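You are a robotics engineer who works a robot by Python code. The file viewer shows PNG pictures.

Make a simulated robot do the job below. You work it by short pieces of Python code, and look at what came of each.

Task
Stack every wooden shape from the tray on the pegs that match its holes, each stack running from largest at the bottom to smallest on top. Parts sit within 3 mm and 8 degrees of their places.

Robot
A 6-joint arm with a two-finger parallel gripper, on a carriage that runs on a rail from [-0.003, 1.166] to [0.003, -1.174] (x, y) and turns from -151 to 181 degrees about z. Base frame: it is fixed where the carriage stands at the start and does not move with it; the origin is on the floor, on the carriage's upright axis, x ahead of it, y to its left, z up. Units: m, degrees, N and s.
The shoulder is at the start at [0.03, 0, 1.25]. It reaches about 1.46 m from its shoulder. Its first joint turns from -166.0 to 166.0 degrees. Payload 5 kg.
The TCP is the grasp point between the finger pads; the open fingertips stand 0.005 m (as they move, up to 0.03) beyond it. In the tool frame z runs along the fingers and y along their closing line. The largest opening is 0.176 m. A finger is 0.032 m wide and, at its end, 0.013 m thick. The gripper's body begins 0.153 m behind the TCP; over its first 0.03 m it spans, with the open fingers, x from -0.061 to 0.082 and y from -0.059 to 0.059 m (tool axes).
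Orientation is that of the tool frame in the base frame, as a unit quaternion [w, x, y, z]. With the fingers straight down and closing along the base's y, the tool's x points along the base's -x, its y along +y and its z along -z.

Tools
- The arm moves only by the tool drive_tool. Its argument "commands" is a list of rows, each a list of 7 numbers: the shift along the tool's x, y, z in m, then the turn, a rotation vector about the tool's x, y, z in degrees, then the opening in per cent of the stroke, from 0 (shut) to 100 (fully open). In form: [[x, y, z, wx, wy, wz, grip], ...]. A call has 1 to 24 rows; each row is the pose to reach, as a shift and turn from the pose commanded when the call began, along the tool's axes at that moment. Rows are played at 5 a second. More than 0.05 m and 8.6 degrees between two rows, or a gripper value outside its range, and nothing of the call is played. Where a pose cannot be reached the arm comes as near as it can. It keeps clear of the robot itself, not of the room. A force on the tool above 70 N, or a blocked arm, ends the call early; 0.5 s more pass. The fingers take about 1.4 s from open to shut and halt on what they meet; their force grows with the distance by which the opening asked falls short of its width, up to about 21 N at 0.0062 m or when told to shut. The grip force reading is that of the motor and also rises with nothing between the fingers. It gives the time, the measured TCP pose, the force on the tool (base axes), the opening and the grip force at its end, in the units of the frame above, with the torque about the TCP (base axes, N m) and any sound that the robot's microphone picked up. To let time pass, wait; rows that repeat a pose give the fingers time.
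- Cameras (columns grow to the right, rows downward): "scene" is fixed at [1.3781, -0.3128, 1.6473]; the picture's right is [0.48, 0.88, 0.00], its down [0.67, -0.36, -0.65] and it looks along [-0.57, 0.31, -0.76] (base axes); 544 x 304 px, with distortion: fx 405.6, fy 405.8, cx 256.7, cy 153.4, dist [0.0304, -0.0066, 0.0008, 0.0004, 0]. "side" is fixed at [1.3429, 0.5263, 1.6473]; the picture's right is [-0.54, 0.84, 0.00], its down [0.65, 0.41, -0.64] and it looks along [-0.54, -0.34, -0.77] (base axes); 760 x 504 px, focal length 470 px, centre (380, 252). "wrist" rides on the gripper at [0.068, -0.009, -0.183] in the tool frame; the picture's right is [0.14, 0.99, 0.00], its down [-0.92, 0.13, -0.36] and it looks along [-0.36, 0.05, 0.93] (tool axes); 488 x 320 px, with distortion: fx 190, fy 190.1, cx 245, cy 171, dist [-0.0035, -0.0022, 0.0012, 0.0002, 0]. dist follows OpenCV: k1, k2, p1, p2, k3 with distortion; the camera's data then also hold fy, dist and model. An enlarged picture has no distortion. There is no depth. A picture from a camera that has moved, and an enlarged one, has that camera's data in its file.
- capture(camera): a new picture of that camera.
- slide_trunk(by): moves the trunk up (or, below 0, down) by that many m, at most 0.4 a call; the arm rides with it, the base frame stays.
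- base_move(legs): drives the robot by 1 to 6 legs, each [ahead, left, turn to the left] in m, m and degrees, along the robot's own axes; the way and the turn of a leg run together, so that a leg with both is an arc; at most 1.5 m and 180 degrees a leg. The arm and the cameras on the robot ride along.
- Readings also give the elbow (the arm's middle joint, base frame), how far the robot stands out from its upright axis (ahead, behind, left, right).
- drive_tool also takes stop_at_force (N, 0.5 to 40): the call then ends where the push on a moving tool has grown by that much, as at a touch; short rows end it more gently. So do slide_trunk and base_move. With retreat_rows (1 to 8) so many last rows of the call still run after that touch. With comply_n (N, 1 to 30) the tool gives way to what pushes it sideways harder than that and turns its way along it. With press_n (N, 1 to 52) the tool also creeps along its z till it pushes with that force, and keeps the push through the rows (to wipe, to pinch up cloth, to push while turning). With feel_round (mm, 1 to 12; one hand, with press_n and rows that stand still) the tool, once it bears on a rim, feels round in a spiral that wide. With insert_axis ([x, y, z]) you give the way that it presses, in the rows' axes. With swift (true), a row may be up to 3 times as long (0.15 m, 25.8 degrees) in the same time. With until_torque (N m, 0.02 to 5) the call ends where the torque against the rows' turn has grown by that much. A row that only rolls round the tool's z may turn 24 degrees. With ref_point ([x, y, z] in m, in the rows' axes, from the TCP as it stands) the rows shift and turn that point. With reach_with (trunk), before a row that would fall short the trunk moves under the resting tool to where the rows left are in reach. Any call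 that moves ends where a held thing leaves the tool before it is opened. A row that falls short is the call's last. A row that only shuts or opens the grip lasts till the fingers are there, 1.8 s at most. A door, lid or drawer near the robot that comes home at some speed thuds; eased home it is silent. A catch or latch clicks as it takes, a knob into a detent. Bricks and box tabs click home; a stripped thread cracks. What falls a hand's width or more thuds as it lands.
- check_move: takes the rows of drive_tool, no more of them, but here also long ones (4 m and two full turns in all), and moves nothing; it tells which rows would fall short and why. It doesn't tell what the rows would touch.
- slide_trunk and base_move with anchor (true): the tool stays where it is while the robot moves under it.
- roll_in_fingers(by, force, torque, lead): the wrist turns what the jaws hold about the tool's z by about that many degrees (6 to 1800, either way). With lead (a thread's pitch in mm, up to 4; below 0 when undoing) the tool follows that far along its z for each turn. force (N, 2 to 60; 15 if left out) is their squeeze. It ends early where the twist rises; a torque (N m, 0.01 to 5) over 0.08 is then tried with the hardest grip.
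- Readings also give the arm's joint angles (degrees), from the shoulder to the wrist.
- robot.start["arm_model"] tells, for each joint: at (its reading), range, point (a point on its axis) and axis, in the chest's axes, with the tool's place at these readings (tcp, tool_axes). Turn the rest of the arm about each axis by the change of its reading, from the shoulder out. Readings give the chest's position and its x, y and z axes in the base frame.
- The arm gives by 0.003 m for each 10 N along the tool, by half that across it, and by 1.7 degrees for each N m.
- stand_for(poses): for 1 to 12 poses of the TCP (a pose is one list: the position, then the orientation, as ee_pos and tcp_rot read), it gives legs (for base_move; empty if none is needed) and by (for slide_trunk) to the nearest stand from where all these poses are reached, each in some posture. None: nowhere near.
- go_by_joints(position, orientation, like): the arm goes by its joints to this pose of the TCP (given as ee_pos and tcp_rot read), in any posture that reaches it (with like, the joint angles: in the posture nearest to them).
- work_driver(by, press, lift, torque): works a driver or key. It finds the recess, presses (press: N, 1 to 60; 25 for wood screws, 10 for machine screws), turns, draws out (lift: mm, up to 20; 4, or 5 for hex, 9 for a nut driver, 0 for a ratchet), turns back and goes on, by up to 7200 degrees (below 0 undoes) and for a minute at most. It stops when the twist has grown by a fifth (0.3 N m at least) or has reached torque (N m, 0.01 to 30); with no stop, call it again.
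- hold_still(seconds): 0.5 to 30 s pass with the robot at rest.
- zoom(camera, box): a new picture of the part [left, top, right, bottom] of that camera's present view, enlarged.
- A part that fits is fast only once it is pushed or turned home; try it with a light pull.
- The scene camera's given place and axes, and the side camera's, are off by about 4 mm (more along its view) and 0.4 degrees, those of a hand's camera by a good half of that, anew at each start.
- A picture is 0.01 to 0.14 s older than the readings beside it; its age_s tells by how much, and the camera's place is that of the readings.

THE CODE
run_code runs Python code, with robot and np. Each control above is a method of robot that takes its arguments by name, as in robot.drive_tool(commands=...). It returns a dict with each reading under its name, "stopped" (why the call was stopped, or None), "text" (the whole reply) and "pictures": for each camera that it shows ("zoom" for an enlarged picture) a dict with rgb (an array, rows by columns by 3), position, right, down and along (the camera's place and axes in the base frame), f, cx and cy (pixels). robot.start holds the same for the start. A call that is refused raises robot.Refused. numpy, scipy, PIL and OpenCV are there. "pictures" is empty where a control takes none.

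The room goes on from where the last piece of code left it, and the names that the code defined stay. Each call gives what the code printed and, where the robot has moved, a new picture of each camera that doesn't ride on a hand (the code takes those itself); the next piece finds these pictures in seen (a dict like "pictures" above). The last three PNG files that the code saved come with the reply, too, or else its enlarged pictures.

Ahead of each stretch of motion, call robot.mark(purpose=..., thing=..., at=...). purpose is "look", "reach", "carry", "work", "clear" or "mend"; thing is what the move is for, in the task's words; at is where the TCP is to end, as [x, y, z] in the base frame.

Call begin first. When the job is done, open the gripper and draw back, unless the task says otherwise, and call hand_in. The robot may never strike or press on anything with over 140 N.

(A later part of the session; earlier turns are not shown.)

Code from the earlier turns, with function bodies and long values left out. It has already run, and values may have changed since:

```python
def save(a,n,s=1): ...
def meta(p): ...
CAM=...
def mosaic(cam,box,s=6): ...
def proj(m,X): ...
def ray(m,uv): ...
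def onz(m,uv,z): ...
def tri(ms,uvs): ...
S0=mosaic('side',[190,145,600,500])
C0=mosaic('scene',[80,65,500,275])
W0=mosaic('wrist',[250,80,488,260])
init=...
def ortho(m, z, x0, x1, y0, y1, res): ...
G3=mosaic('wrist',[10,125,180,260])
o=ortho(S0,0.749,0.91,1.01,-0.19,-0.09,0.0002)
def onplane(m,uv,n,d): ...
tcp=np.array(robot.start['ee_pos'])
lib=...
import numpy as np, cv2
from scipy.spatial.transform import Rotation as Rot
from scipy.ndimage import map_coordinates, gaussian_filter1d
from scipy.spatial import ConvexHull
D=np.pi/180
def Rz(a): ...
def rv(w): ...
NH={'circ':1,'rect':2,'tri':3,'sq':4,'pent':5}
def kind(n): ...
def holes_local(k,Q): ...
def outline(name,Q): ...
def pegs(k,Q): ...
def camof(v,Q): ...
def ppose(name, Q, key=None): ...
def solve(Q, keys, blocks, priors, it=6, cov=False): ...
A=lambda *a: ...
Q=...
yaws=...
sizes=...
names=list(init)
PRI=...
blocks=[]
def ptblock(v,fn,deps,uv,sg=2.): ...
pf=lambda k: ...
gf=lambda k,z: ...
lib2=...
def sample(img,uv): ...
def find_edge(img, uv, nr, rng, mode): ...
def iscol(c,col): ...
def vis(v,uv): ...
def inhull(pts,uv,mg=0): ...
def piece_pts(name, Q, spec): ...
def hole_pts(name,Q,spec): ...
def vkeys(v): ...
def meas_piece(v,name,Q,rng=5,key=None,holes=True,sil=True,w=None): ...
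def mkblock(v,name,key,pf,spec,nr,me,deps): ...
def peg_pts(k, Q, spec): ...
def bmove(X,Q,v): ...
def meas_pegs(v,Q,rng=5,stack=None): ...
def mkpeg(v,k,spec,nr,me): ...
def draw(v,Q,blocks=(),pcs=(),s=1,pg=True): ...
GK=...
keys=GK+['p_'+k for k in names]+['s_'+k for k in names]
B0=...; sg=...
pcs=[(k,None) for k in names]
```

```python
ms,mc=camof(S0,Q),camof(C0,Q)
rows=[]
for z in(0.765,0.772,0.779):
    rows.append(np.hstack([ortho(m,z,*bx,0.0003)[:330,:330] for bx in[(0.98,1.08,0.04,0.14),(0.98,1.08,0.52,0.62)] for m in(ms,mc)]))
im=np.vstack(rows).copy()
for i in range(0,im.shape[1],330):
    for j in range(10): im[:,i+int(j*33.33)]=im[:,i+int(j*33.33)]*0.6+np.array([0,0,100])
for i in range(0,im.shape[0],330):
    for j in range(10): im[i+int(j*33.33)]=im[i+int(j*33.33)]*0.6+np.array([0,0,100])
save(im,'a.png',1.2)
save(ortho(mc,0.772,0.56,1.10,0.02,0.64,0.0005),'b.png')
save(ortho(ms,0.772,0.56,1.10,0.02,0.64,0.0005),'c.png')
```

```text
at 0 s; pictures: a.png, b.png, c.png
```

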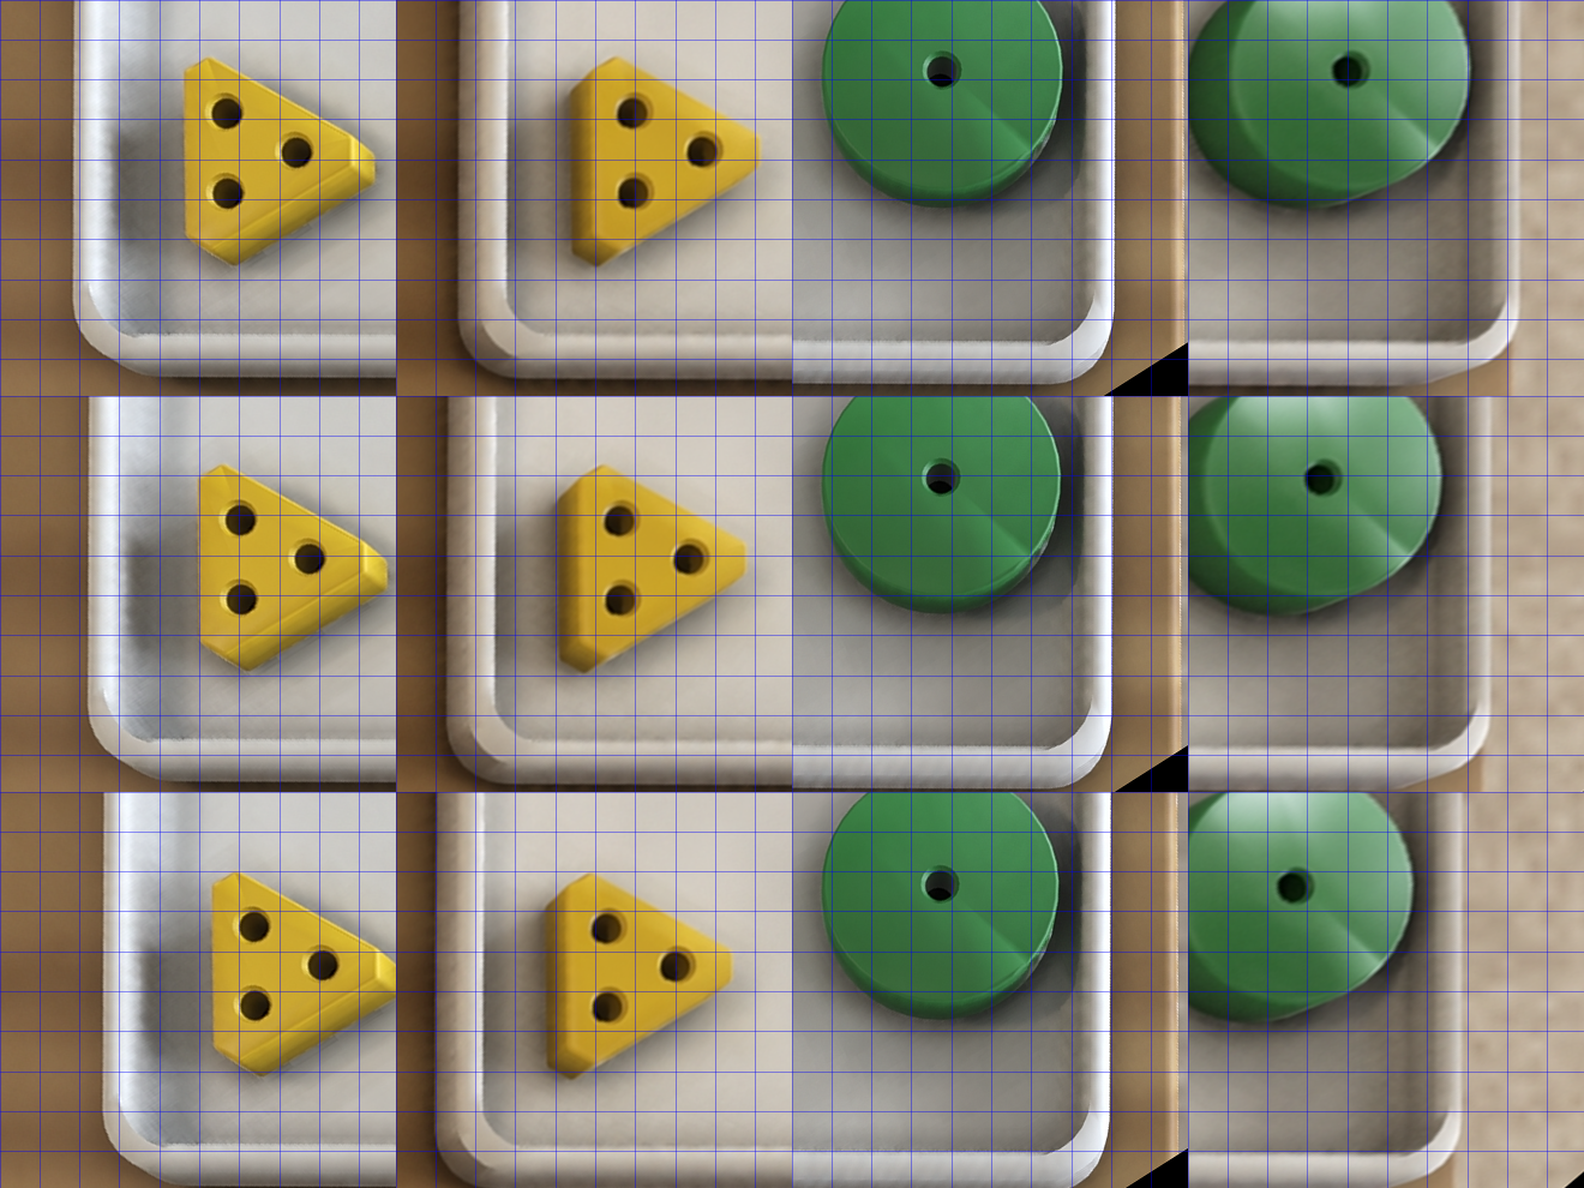

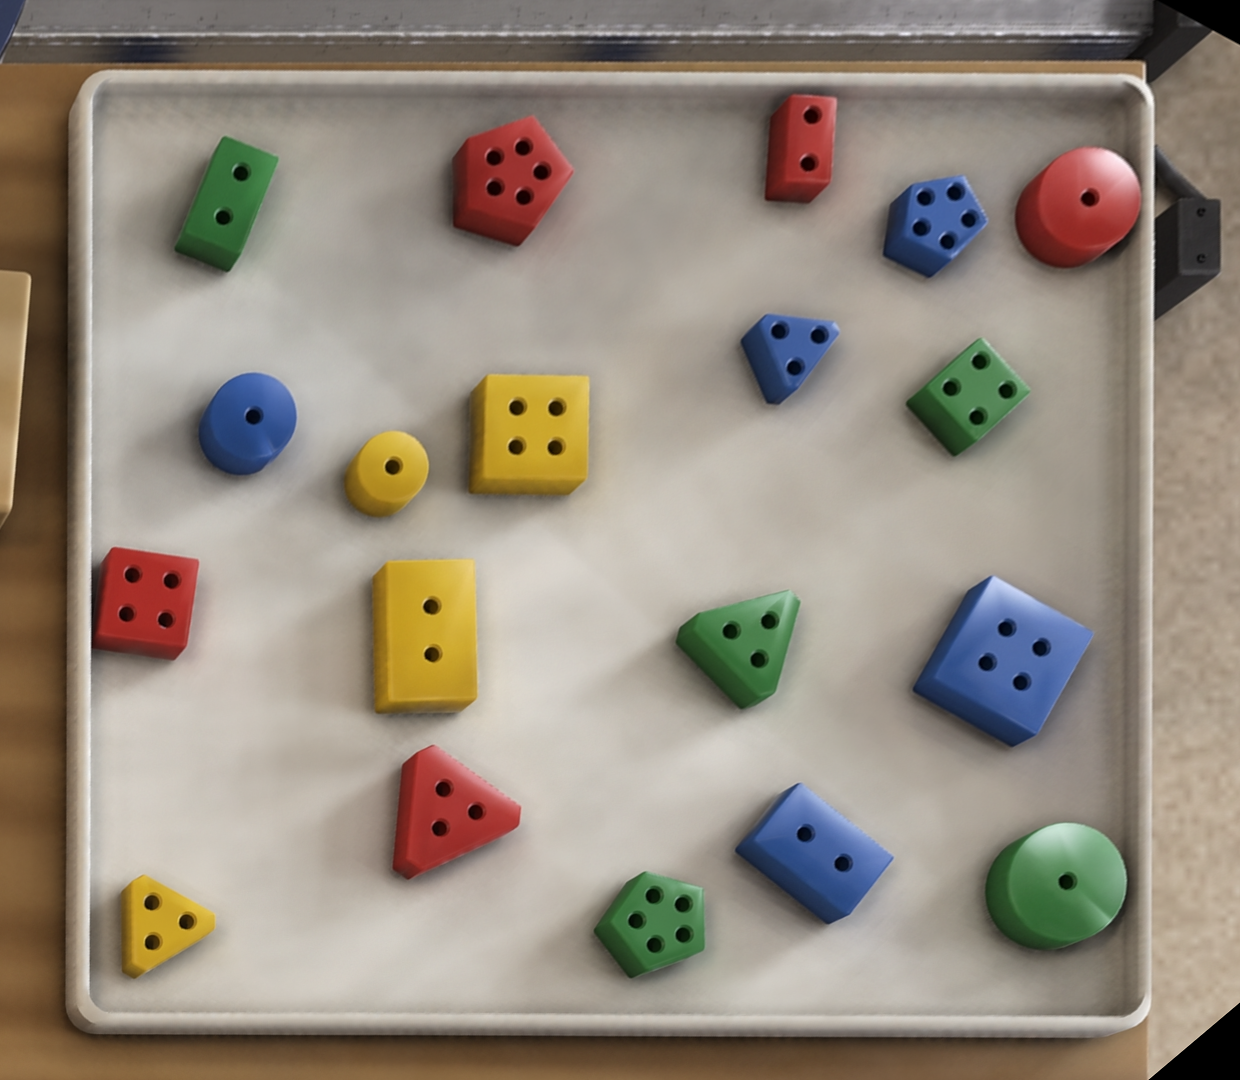

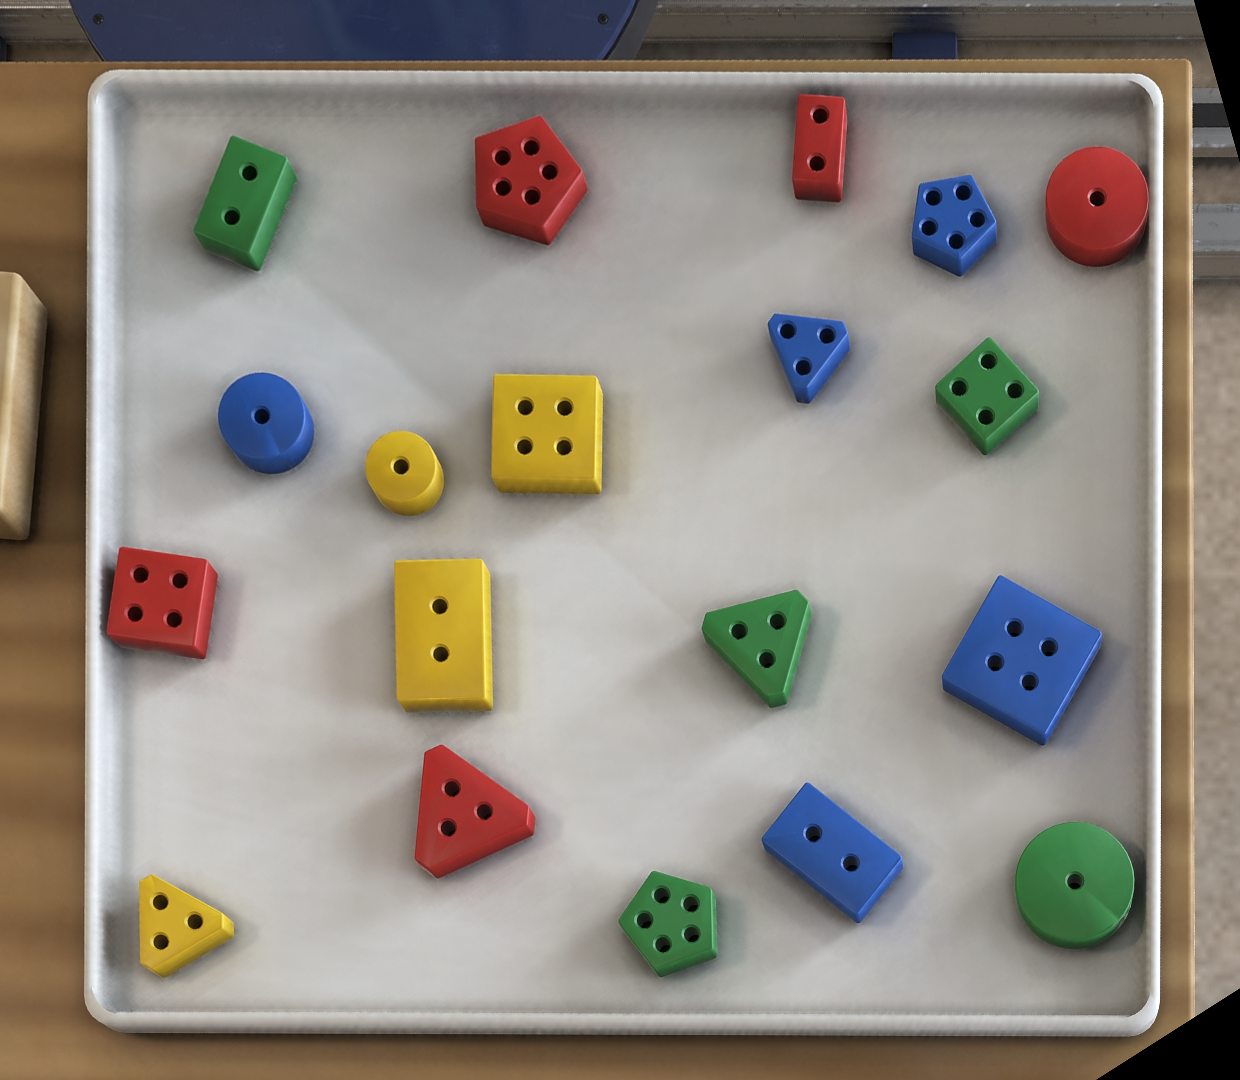

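```python
R0=np.diag([-1.,1,-1])
def quat(R):
    q=Rot.from_matrix(R).as_quat(); return [q[3],q[0],q[1],q[2]]
def fromq(q): return Rot.from_quat([q[1],q[2],q[3],q[0]]).as_matrix()
poses=[[float(x) for x in list(Q['p_'+k][:2])+[z]+quat(Rz(a*D)@R0)] for k,a,z in[('circ_g',90,.78),('circ_g',90,.9),('pent_g',0,.78),('tri_y',0,.78),('sq_b',0,.78),('pent_y',0,.78)]]+[[.728,-.346,.8,0,0,1,0]]
print(robot.stand_for(poses=poses)['text'])
for nm,uv,z in[('wagon wheel bottom',(1163,253),0),('wagon corner',(1218,205),.1),('disc right',(1137,235),.08),('disc left',(714,200),.08),('disc top',(900,75),.08)]:
    print(nm,onz(ms,np.array(uv)/.6,z))
sd=robot.capture(camera='side')['pictures']['side']
m=dict(ms);m.update(rgb=sd['rgb'],f=469.53,cx=379.5,cy=251.5)
save(ortho(m,0.06,-0.8,0.5,-0.6,0.9,0.0015),'a.png')
save(robot.zoom(camera='side',box=[380,60,620,260])['pictures']['zoom']['rgb'],'b.png',1.5)
```

```text
legs: [[-0.0006, 0.2275, 0.0]]
by: -0.1
wagon wheel bottom [-0.3525  0.2128  0.    ]
wagon corner [-0.3698  0.259   0.1   ]
disc right [-0.2826  0.187   0.08  ]
disc left [-0.0431 -0.3116  0.08  ]
disc top [-0.4007 -0.2224  0.08  ]
at 0 s; pictures: scene, side, a.png, b.png
```

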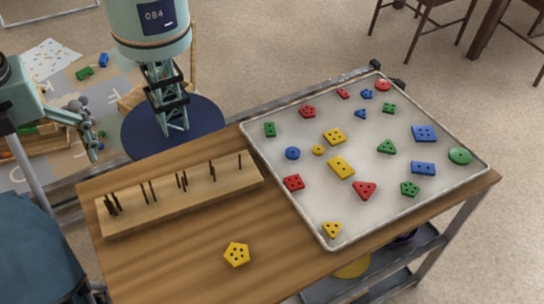

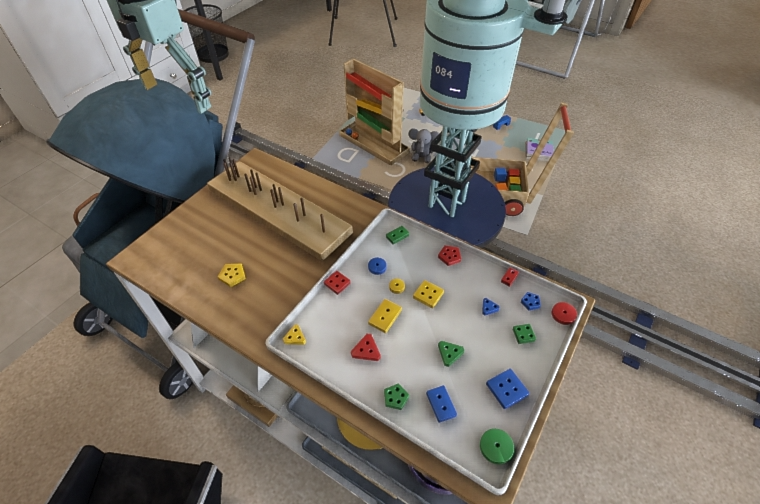

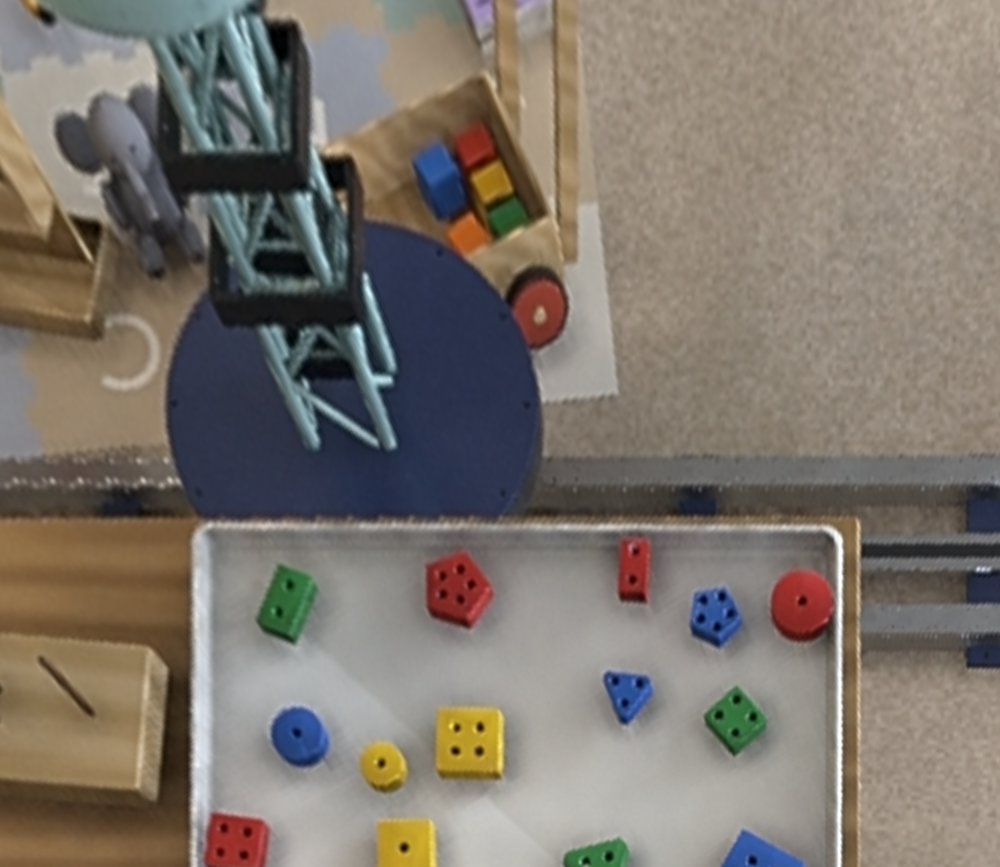

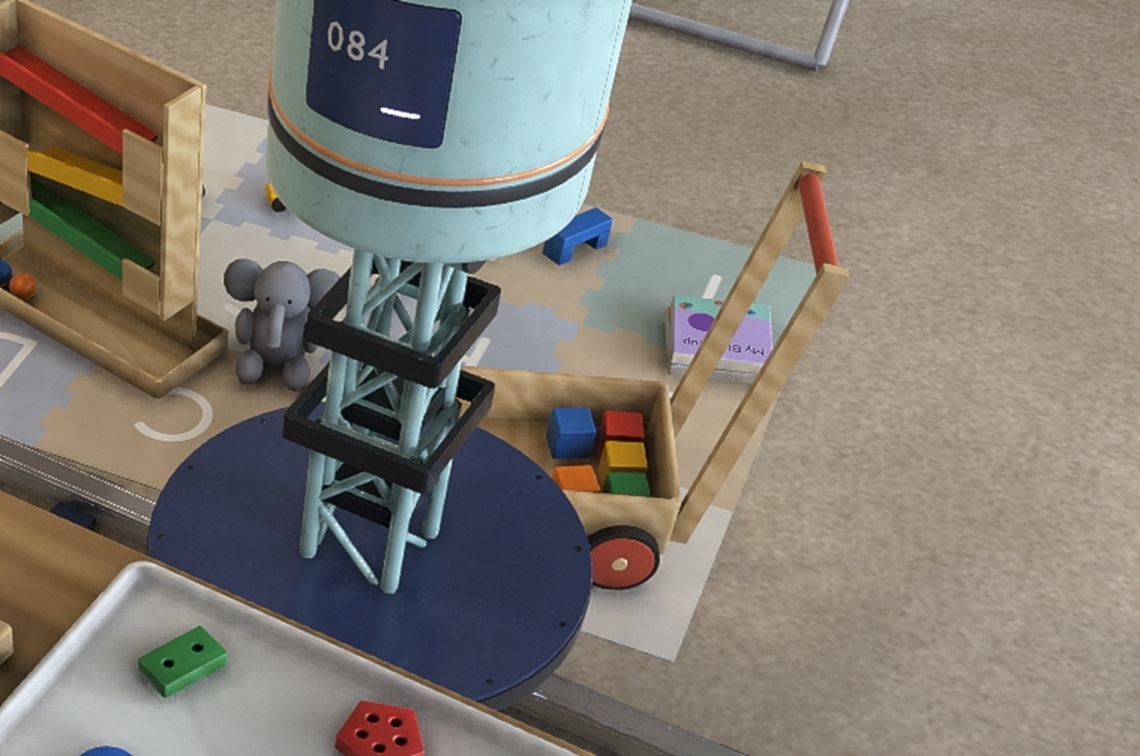

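```python
ORDER=['pent_y','sq_b','tri_r','rect_y','circ_g','pent_r','sq_y','tri_g','rect_b','circ_r','pent_g','sq_r','tri_y','rect_g','circ_b','pent_b','sq_g','tri_b','rect_r','circ_y']
def wrap(a,p=360): return (a+p/2)%p-p/2
def polydist(Pa,Pb):
    best=-1e9
    for P1,P2 in((Pa,Pb),(Pb,Pa)):
        e=ConvexHull(P1).equations; best=max(best,(P2@e[:,:2].T+e[:,2]).min(0).max())
    return best
def world_outline(n,p): return p[:2]+outline(n,Q)@Rz(p[2])[:2,:2].T
def grip_geom(n,p,psi):
    c=np.array([-np.sin(psi*D),np.cos(psi*D)]); s=(world_outline(n,p)-p[:2])@c
    return p[:2]+c*(s.max()+s.min())/2, s.max()-s.min()
def fingers(ctr,w,psi,th,hw):
    c=np.array([-np.sin(psi*D),np.cos(psi*D)]);t=np.array([c[1],-c[0]])
    return [np.array([ctr+s*c*(w/2+d)+t*l for d in(0,th) for l in(-hw,hw)]) for s in(-1,1)]
def pick_clear(n,psi,left,extra=.014):
    p=Q['p_'+n];ctr,w=grip_geom(n,p,psi);cl=1
    for F in fingers(ctr,w+extra,psi,.014,.016):
        if n!='pent_y': cl=min(cl,F[:,0].min()-.603,1.061-F[:,0].max(),F[:,1].min()-.071,.591-F[:,1].max())
        for o in left:
            if o!=n and np.linalg.norm(Q['p_'+o][:2]-p[:2])<.15: cl=min(cl,polydist(F,world_outline(o,Q['p_'+o])))
    return cl
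def place_clear(n,psi,placed):
    p=np.r_[Q['g_'+kind(n)],Q['byaw']];ctr,w=grip_geom(n,p,psi);cl=1;lev=sum(kind(o)==kind(n) for o in placed)
    for th,hw,h in((.016,.016,0),(.028,.019,2)):
        for F in fingers(ctr,w+.008,psi,th,hw):
            for k in NH:
                if k==kind(n): continue
                st=[o for o in placed if kind(o)==k]
                for o in st[lev+h:lev+h+1]: cl=min(cl,polydist(F,world_outline(o,np.r_[Q['g_'+k],Q['byaw']])))
                cl=min(cl,polydist(F,(pegs(k,Q)[:,None]+.0035*np.array([[1,1],[1,-1],[-1,1],[-1,-1]])).reshape(-1,2)))
    return cl
SYM=dict(rect=180,tri=120,sq=90,pent=72);STEP=dict(rect=90,tri=60,sq=90,pent=36)
def options(n,i):
    k=kind(n);left=ORDER[i:];placed=ORDER[:i];by=Q['byaw'][0]/D;out=[];pc={}
    if k=='circ': prs=[(a,b) for a in range(-110,111,10) for b in range(-115,111,10)]
    else:
        y=Q['p_'+n][2]/D; prs=[]
        for j in range(-12,12):
            a=y-90+j*STEP[k]
            for m_ in range(-6,7):
                b=a+by-y+m_*SYM[k]
                if abs(a)<120 and abs(b)<120: prs.append((a,b))
    for a,b in prs:
        if ('a',round(a)) not in pc: pc['a',round(a)]=pick_clear(n,a,left)
        if ('b',round(b)) not in pc: pc['b',round(b)]=place_clear(n,b,placed)
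        out.append((a,b,pc['a',round(a)],pc['b',round(b)],grip_geom(n,Q['p_'+n],a)[1]))
    return out
def plan(i0,psi0):
    prev=[(0,psi0,[])]
    for i in range(i0,20):
        n=ORDER[i];cur=[]
        for o in options(n,i):
            a,b,c1,c2,w=o
            c=(abs(a-b)/45)**2+abs(a-b)/45+(max(0,.014-c1)/.003)**2+(max(0,.012-c2)/.003)**2+(1.5 if kind(n)=='rect' and w>2.2*Q['s_'+n][1] else 0)
            bst=min(prev,key=lambda t:t[0]+(abs(t[1]-a)/45)**2+abs(t[1]-a)/45)
            cur.append((bst[0]+(abs(bst[1]-a)/45)**2+abs(bst[1]-a)/45+c,b,bst[2]+[(n,)+o]))
        prev=cur
    return min(prev,key=lambda t:t[0])[2]
PL={r[0]:r[1:] for r in plan(0,0)}
for n,r in PL.items(): print(n,np.round(r[:2],1),np.round(np.array(r[2:])*1000,1))
```

```text
pent_y [17.2 49.2] [1000.    32.7   60.4]
sq_b [60.5 85.2] [21.3 42.2 59.7]
tri_r [54.6 85.2] [11.7 41.3 54.8]
rect_y [91.1 85.2] [ 8.6 42.3 70.5]
circ_g [90 55] [11.4 15.9 59.7]
pent_r [  1.  -22.8] [22.5  8.8 53.9]
sq_y [-1.  -4.8] [ 7.4 12.7 52.2]
tri_g [-15.6 -34.8] [47.4 10.  48.4]
rect_b [-38.4 -94.8] [34.  44.  61.5]
circ_r [-90 -45] [ 5.7 12.9 51.6]
pent_g [  1.5 -58.8] [25.7 32.8 47.5]
sq_r [-98.4 -94.8] [ 3.1 46.2 44.8]
tri_y [-59.2 -34.8] [-5.  14.4 41.8]
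rect_g [-21.9  -4.8] [22.5 20.1 30.5]
circ_b [-10  -5] [12.7 19.5 43.6]
pent_b [ -8.1 -22.8] [18.8 15.4 41.3]
sq_g [-47.6  -4.8] [30.6 20.2 37.5]
tri_b [23.1 25.2] [51.5 21.3 35.3]
rect_r [-4.  -4.8] [ 4.6 23.5 23.8]
circ_y [ 0 -5] [108.9  23.5  35.6]
at 0 s; pictures: none, as the robot has not moved
```

```python
lib3=r'''
LOG=[]
def brief(r,tag=''):
    LOG.append((tag,{k:v for k,v in r.items() if k!='pictures'},CMD['p'].copy(),CMD['R'].copy()))
    R=fromq(r['tcp_rot']);e=Rot.from_matrix(R@CMD['R'].T).as_rotvec()/D
    print(tag,'t',r['time_s'],'pos',r['ee_pos'],'-cmd mm',np.round((np.array(r['ee_pos'])-CMD['p'])*1000,1),'deg',e.round(2),'F',r['ft_force'],'M',r['moment'],'w',r['gripper_width'],'ff',r['finger_force'],'chest',r['chest position'][2],'STOP: %s'%r['stopped'] if r['stopped'] else '')
    ex=[l for l in r['text'].split('\n') if l.split(':')[0] not in robot.start]
    if ex: print('   ',ex)
    CMD['last']=r
    return r
def yawof(R): return np.arctan2(-R[0,1],R[1,1])/D
def rows_for(poses):
    rows=[]
    for p,R,w in poses:
        rows.append([float(x) for x in np.r_[CMD['R'].T@(p-CMD['p']),Rot.from_matrix(CMD['R'].T@R).as_rotvec()/D,np.clip(w/.1762*100,0,100)]])
    return rows
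def drive(poses,tag='',**kw):
    r=robot.drive_tool(commands=rows_for(poses),**kw)
    CMD['p'],CMD['R'],CMD['w']=np.array(poses[-1][0]),poses[-1][1],poses[-1][2]
    return brief(r,tag)
def smooth(t): t=np.clip(t,0,1);return t*t*(3-2*t)
def fillet(pts,rads):
    pts=[np.array(p,float) for p in pts];out=[pts[0]]
    for i in range(1,len(pts)-1):
        a,b,c=pts[i-1:i+2];la,lc=np.linalg.norm(a-b),np.linalg.norm(c-b);ra,rc=rads[i-1]
        ra=min(ra,np.linalg.norm(out[-1]-b));rc=min(rc,lc*(1 if i==len(pts)-2 else .5))
        s,e=b+(a-b)*ra/max(la,1e-9),b+(c-b)*rc/max(lc,1e-9)
        for t in np.linspace(0,1,25): out.append((1-t)**2*s+2*t*(1-t)*b+t*t*e)
    out.append(pts[-1]);out=np.array(out)
    s=np.r_[0,np.cumsum(np.linalg.norm(np.diff(out,axis=0),axis=1)+1e-12)];u=np.linspace(0,s[-1],400)
    return np.stack([np.interp(u,s,out[:,i]) for i in range(3)],1)
def timed(P,R1,w1,vmax=.048,acc=.022,v_end=.004,v_start=.006,rot=(.04,.93),wr=(.08,.7),vlim=None):
    ds=np.linalg.norm(np.diff(P,axis=0),axis=1);h=np.r_[0,np.cumsum(np.linalg.norm(np.diff(P[:,:2],axis=0),axis=1))]
    h=h/h[-1] if h[-1]>.02 else np.linspace(0,1,len(P))
    dR=Rot.from_matrix(R1@CMD['R'].T).as_rotvec();x=np.clip((h-rot[0])/(rot[1]-rot[0]),0,1);fr=.5*smooth(x)+.5*x
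    fw=np.clip((h-wr[0])/(wr[1]-wr[0]),0,1)
    v=np.minimum(vmax,8.2*D*ds/np.maximum(np.diff(fr)*np.linalg.norm(dR),1e-9))
    if vlim is not None: v=np.minimum(v,vlim(P[1:]))
    v[0]=min(v[0],v_start);v[-1]=min(v[-1],v_end)
    for i in range(1,len(v)): v[i]=min(v[i],np.sqrt(v[i-1]**2+2*acc*ds[i]))
    for i in range(len(v)-2,-1,-1): v[i]=min(v[i],np.sqrt(v[i+1]**2+2*acc*.7*ds[i]))
    t=np.r_[0,np.cumsum(ds/v)];n=int(np.ceil(t[-1]));u=np.linspace(0,t[-1],n+1)[1:]
    return [(np.array([np.interp(a,t,P[:,i]) for i in range(3)]),rv(dR*np.interp(a,t,fr))@CMD['R'],CMD['w']+(w1-CMD['w'])*np.interp(a,t,fw)) for a in u]
def HR(psi): return Rz(psi*D)@R0
NV=[0];VIEWS={}
def look(cam,box,s=6):
    v=mosaic(cam,box,s);NV[0]+=1;v['id']=cam[:2]+str(NV[0]);r=CMD['last']
    v['tcp']=np.array(r['ee_pos']);v['Rt']=fromq(r['tcp_rot']);v['w']=r['gripper_width'];VIEWS[v['id']]=v
    if cam=='wrist':
        Q['view_'+v['id']]=np.zeros(6);PRI['view_'+v['id']]=(0,VSIG)
    return v
def look_at(cam,X,half=10,s=6):
    m=dict(camof(S0 if cam=='side' else C0,Q));C=CAM[cam];m.update(f=C['f'],cx=C['cx'],cy=C['cy'])
    uv=proj(m,np.atleast_2d(X));return look(cam,[*(uv.min(0)-half),*(uv.max(0)+half)],s)
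'''
exec(lib3)
VSIG=np.array([.0004]*3+[.0008]*3)
Q['view_W0']=np.zeros(6);PRI['view_W0']=(0,VSIG);W0['Rt']=R0;W0['w']=.1762
CMD=dict(p=np.array(robot.start['ee_pos']),R=R0.copy(),w=.1762)
ctr,w=grip_geom('pent_y',Q['p_pent_y'],PL['pent_y'][0])
robot.mark(purpose='reach',thing='yellow pentagon',at=[float(ctr[0]),float(ctr[1]),0.78])
r=robot.base_move(legs=[[0,0.23,0]])
CMD['p']+=[0,.23,0]
brief(r,'base');print(r['text'])
CMD['p']=np.array(r['ee_pos']);CMD['R']=HR(yawof(fromq(r['tcp_rot'])))
print(robot.check_move(commands=rows_for([(np.r_[ctr,.78],HR(17),.08),(A(.728,-.346,.8),HR(49),.08),(A(.999,.557,.785),HR(90),.08),(A(1.019,.104,.785),HR(-60),.08),(A(.626,.43,.785),HR(0),.08),(A(.75,-.09,.9),HR(-95),.08)]))['text'])
```

```text
base t 2.1 pos [0.7521, -0.2086, 1.014] -cmd mm [-0.9 -2.5 -0.2] deg [0. 0. 0.] F [0.4, -0.1, -0.2] M [0.01, 0.01, -0.02] w 0.1762 ff 0.1 chest 1.2494 
time_s: 2.1
ee_pos: [0.7521, -0.2086, 1.014]
tcp_rot: [0.0, 0.0, 1.0, 0.0]
ft_force: [0.4, -0.1, -0.2]
moment: [0.01, 0.01, -0.02]
gripper_width: 0.1762
finger_force: 0.1
joint angles: [31.1, 46.0, 0.0, 92.5, 0.0, 41.5, -31.1]
elbow: [0.4569, -0.0313, 1.6698]
trunk travel left (down, up): [-0.217, 0.133]
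robot x, y, heading: [-0.0034, 0.227, 0.2]
stands out: [0.825, 0.247, 1.169, 1.632]
chest position: [-0.0009, 0.2261, 1.2494]
chest axes: [[1.0, 0.0001, -0.0001], [-0.0001, 1.0, 0.0001], [0.0001, -0.0001, 1.0]]
every row is in reach
at 2 s; pictures: scene, side
```

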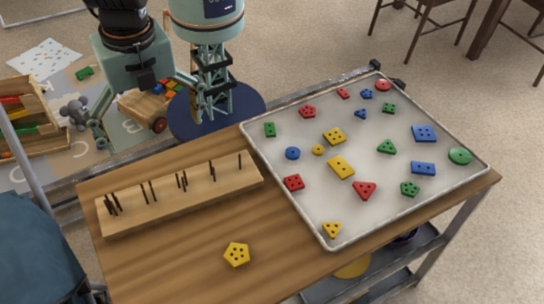

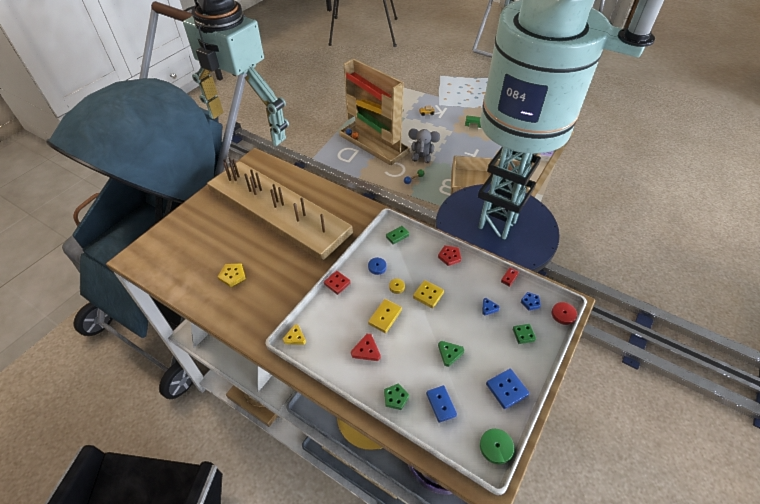

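```python
W1=look('wrist',[110,70,488,260])
print('cam in tool',R0.T@(W1['P']-W1['tcp']),R0.T@(W0['P']-W0['tcp']))
LEFT=list(ORDER)
def register(v,pcs,pg=True,rngs=(14,8,4)):
    key='view_'+v['id'];pri={key:(0,VSIG*4)}
    for rng in rngs:
        B=(meas_pegs(v,Q,rng) if pg else [])+sum([meas_piece(v,k,Q,rng) for k in pcs],[])
        solve(Q,[key],B,pri,it=6)
    B=(meas_pegs(v,Q,4) if pg else [])+sum([meas_piece(v,k,Q,4) for k in pcs],[])
    print(v['id'],'view offs',Q[key]*1000,rep(B));return B
def rep(B): return [(f.name,len(f.me),round(float(np.median(abs(f(Q)))*.8),2)) for d,f in B]
B1=register(W1,LEFT)
BALL=B0+B1
def bundle(it=4):
    ks=keys+[k for k in Q if k.startswith('view_')]
    sg=solve(Q,ks,BALL,PRI,it=it,cov=True)
    for k in ['cam_wrist','cam_side','z_table','z_tray','z_board','z_tip','T','peg','hole','byaw','g_pent','g_circ']: print(k,Q[k]*1000,'+-',(sg[k]*1000).round(2))
    return sg
bundle();print(Q['view_W0']*1000,Q['view_'+W1['id']]*1000,rep(B1))
save(draw(W1,Q,B1,[(k,None) for k in LEFT]),'a.png',.7)
```

```text
cam in tool [ 0.0681 -0.0096 -0.1837] [ 0.0686 -0.0073 -0.183 ]
wr1 view offs [-0.0989  2.4816 -0.0841 -0.4201 -0.8998 -1.2572] [('pegs_circ', 40, 0.19), ('pegs_rect', 74, 0.12), ('pegs_tri', 111, 0.18), ('pegs_sq', 145, 0.25), ('pegs_pent', 133, 0.25), ('pent_y:piece_pts', 51, 0.07), ('pent_y:hole_pts', 100, 0.14), ('rect_y:piece_pts', 35, 0.12), ('rect_y:hole_pts', 38, 0.07), ('circ_g:piece_pts', 15, 0.28), ('pent_r:piece_pts', 37, 0.2), ('pent_r:hole_pts', 95, 0.21), ('sq_y:piece_pts', 24, 0.4), ('sq_y:hole_pts', 58, 0.1), ('tri_g:piece_pts', 43, 0.33), ('tri_g:hole_pts', 42, 0.22), ('rect_b:piece_pts', 30, 0.12), ('rect_b:hole_pts', 30, 0.34), ('tri_y:piece_pts', 45, 0.15), ('tri_y:hole_pts', 60, 0.17), ('rect_g:piece_pts', 49, 0.47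), ('rect_g:hole_pts', 39, 0.26), ('circ_b:piece_pts', 48, 0.09), ('circ_b:hole_pts', 18, 0.21), ('circ_y:piece_pts', 37, 0.18), ('circ_y:hole_pts', 20, 0.09)]
cam_wrist [-0.7407  1.4781 -1.2995 -1.1855  0.5109  1.3223] +- [1.61 1.72 1.91 0.64 0.81 1.47]
cam_side [-2.9809 -1.0207  5.2507  2.5891 -1.2959  0.2107] +- [1.9  1.89 2.53 0.6  1.02 1.18]
z_table [752.3113] +- [2.19]
z_tray [758.3403] +- [2.19]
z_board [782.3085] +- [2.16]
z_tip [842.7945] +- [2.12]
T [13.2996] +- [0.42]
peg [3.376  2.0221 2.2018] +- [0.02 0.16 0.24]
hole [3.7035 1.2199] +- [0.02 0.21]
byaw [-83.5268] +- [2.54]
g_pent [ 729.1829 -345.7679] +- [1.65 1.62]
g_circ [756.7886 -16.5219] +- [1.62 1.57]
[ 0.1068 -0.4706  0.0592  0.1757  0.3024  0.5388] [-0.0567  0.4477 -0.0166 -0.0825 -0.3285 -0.6051] [('pegs_circ', 40, 0.11), ('pegs_rect', 74, 0.12), ('pegs_tri', 111, 0.18), ('pegs_sq', 145, 0.15), ('pegs_pent', 133, 0.21), ('pent_y:piece_pts', 51, 0.09), ('pent_y:hole_pts', 100, 0.11), ('rect_y:piece_pts', 35, 0.08), ('rect_y:hole_pts', 38, 0.07), ('circ_g:piece_pts', 15, 0.24), ('pent_r:piece_pts', 37, 0.09), ('pent_r:hole_pts', 95, 0.11), ('sq_y:piece_pts', 24, 0.22), ('sq_y:hole_pts', 58, 0.11), ('tri_g:piece_pts', 43, 0.24), ('tri_g:hole_pts', 42, 0.19), ('rect_b:piece_pts', 30, 0.1), ('rect_b:hole_pts', 30, 0.35), ('tri_y:piece_pts', 45, 0.07), ('tri_y:hole_pts', 60, 0.11), ('rect_g:piece_pts', 49, 0.14), ('rect_g:hole_pts', 39, 0.11), ('circ_b:piece_pts', 48, 0.09), ('circ_b:hole_pts', 18, 0.18), ('circ_y:piece_pts', 37, 0.1), ('circ_y:hole_pts', 20, 0.08)]
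at 2 s; pictures: a.png
```

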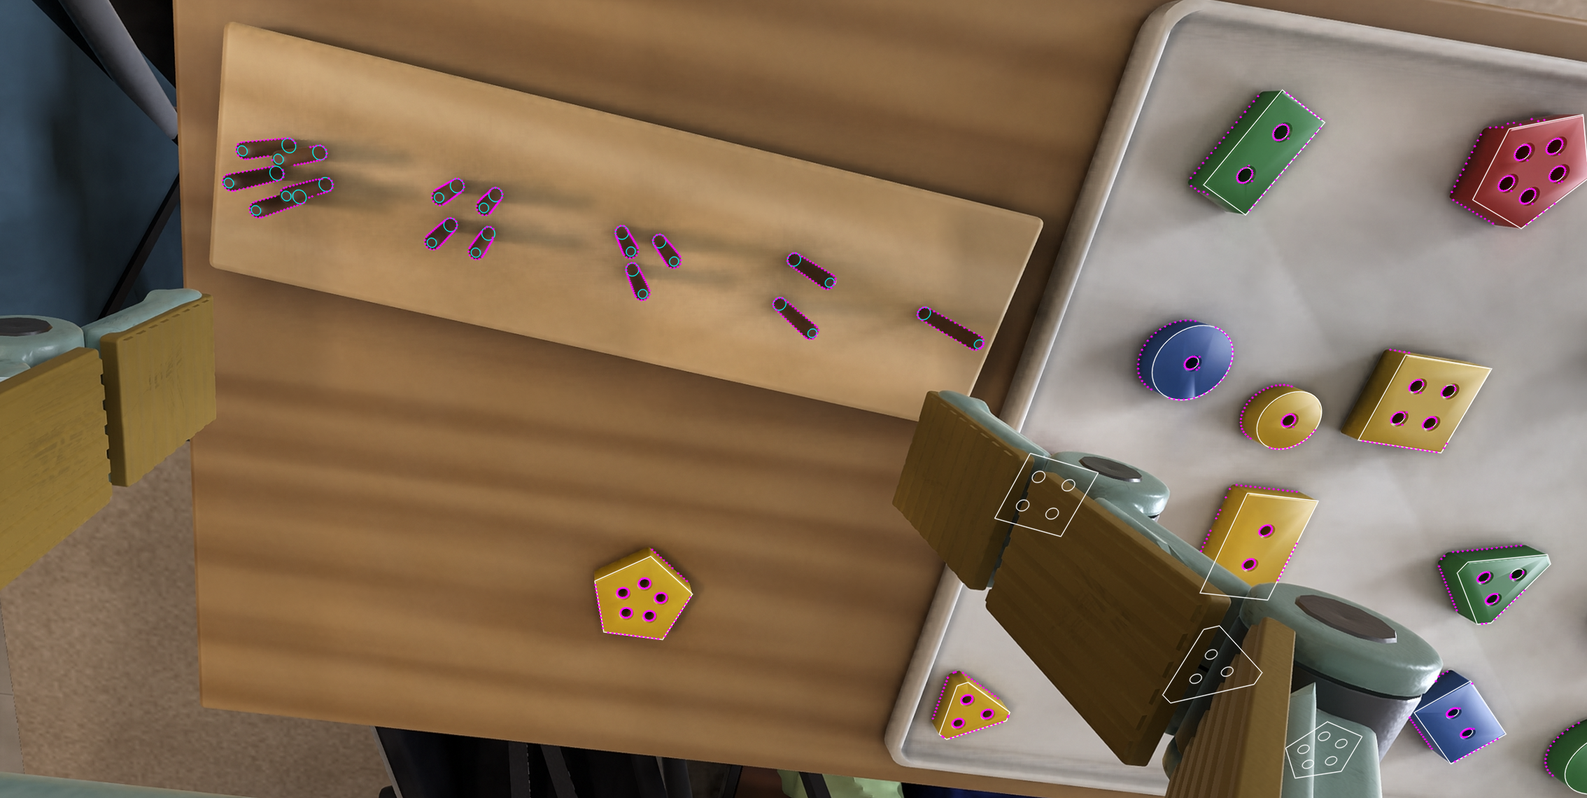

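```python
print(Rot.from_matrix(W0['R'].T@W1['R']).as_rotvec())
VSIG=np.array([.0007]*3+[.0003]*3)
for k in('view_W0','view_wr1'): PRI[k]=(0,VSIG)
n='pent_y';psi=Q['p_'+n][2]/D-90-72
ctr,w=grip_geom(n,Q['p_'+n],psi);print(ctr,w,psi)
P=fillet([CMD['p'],np.r_[ctr,.89],np.r_[ctr,.825]],[(.12,.055)])
ps=timed(P,HR(psi),w+.016,wr=(0,.8));print(len(ps))
r=drive(ps,'pre')
W2=look('wrist',[150,0,400,255])
tc=np.array(r['ee_pos']);box=tc+np.array([[0,.06,-.03],[0,-.06,-.03],[0,.06,.03],[0,-.06,.03]])
Sa=look_at('side',box,6);Ca=look_at('scene',box,6)
save(W2['rgb'],'a.png',.9);save(Sa['rgb'],'b.png',2);save(Ca['rgb'],'c.png',2)
```

```text
[ 0.0013  0.0001 -0.0017]
[ 0.9649 -0.1287] 0.06004786546332963 17.204359796430936
9
pre t 4.4 pos [0.9659, -0.1262, 0.8235] -cmd mm [ 1.   2.5 -1.5] deg [ 0.13 -0.1  -0.07] F [0.7, 1.1, -0.7] M [0.0, -0.03, 0.01] w 0.0758 ff 0.0 chest 1.2501 
    ["joints allow a turn about the tool's z of: [210.0, -130.0]"]
at 4 s; pictures: scene, side, a.png, b.png, c.png
```

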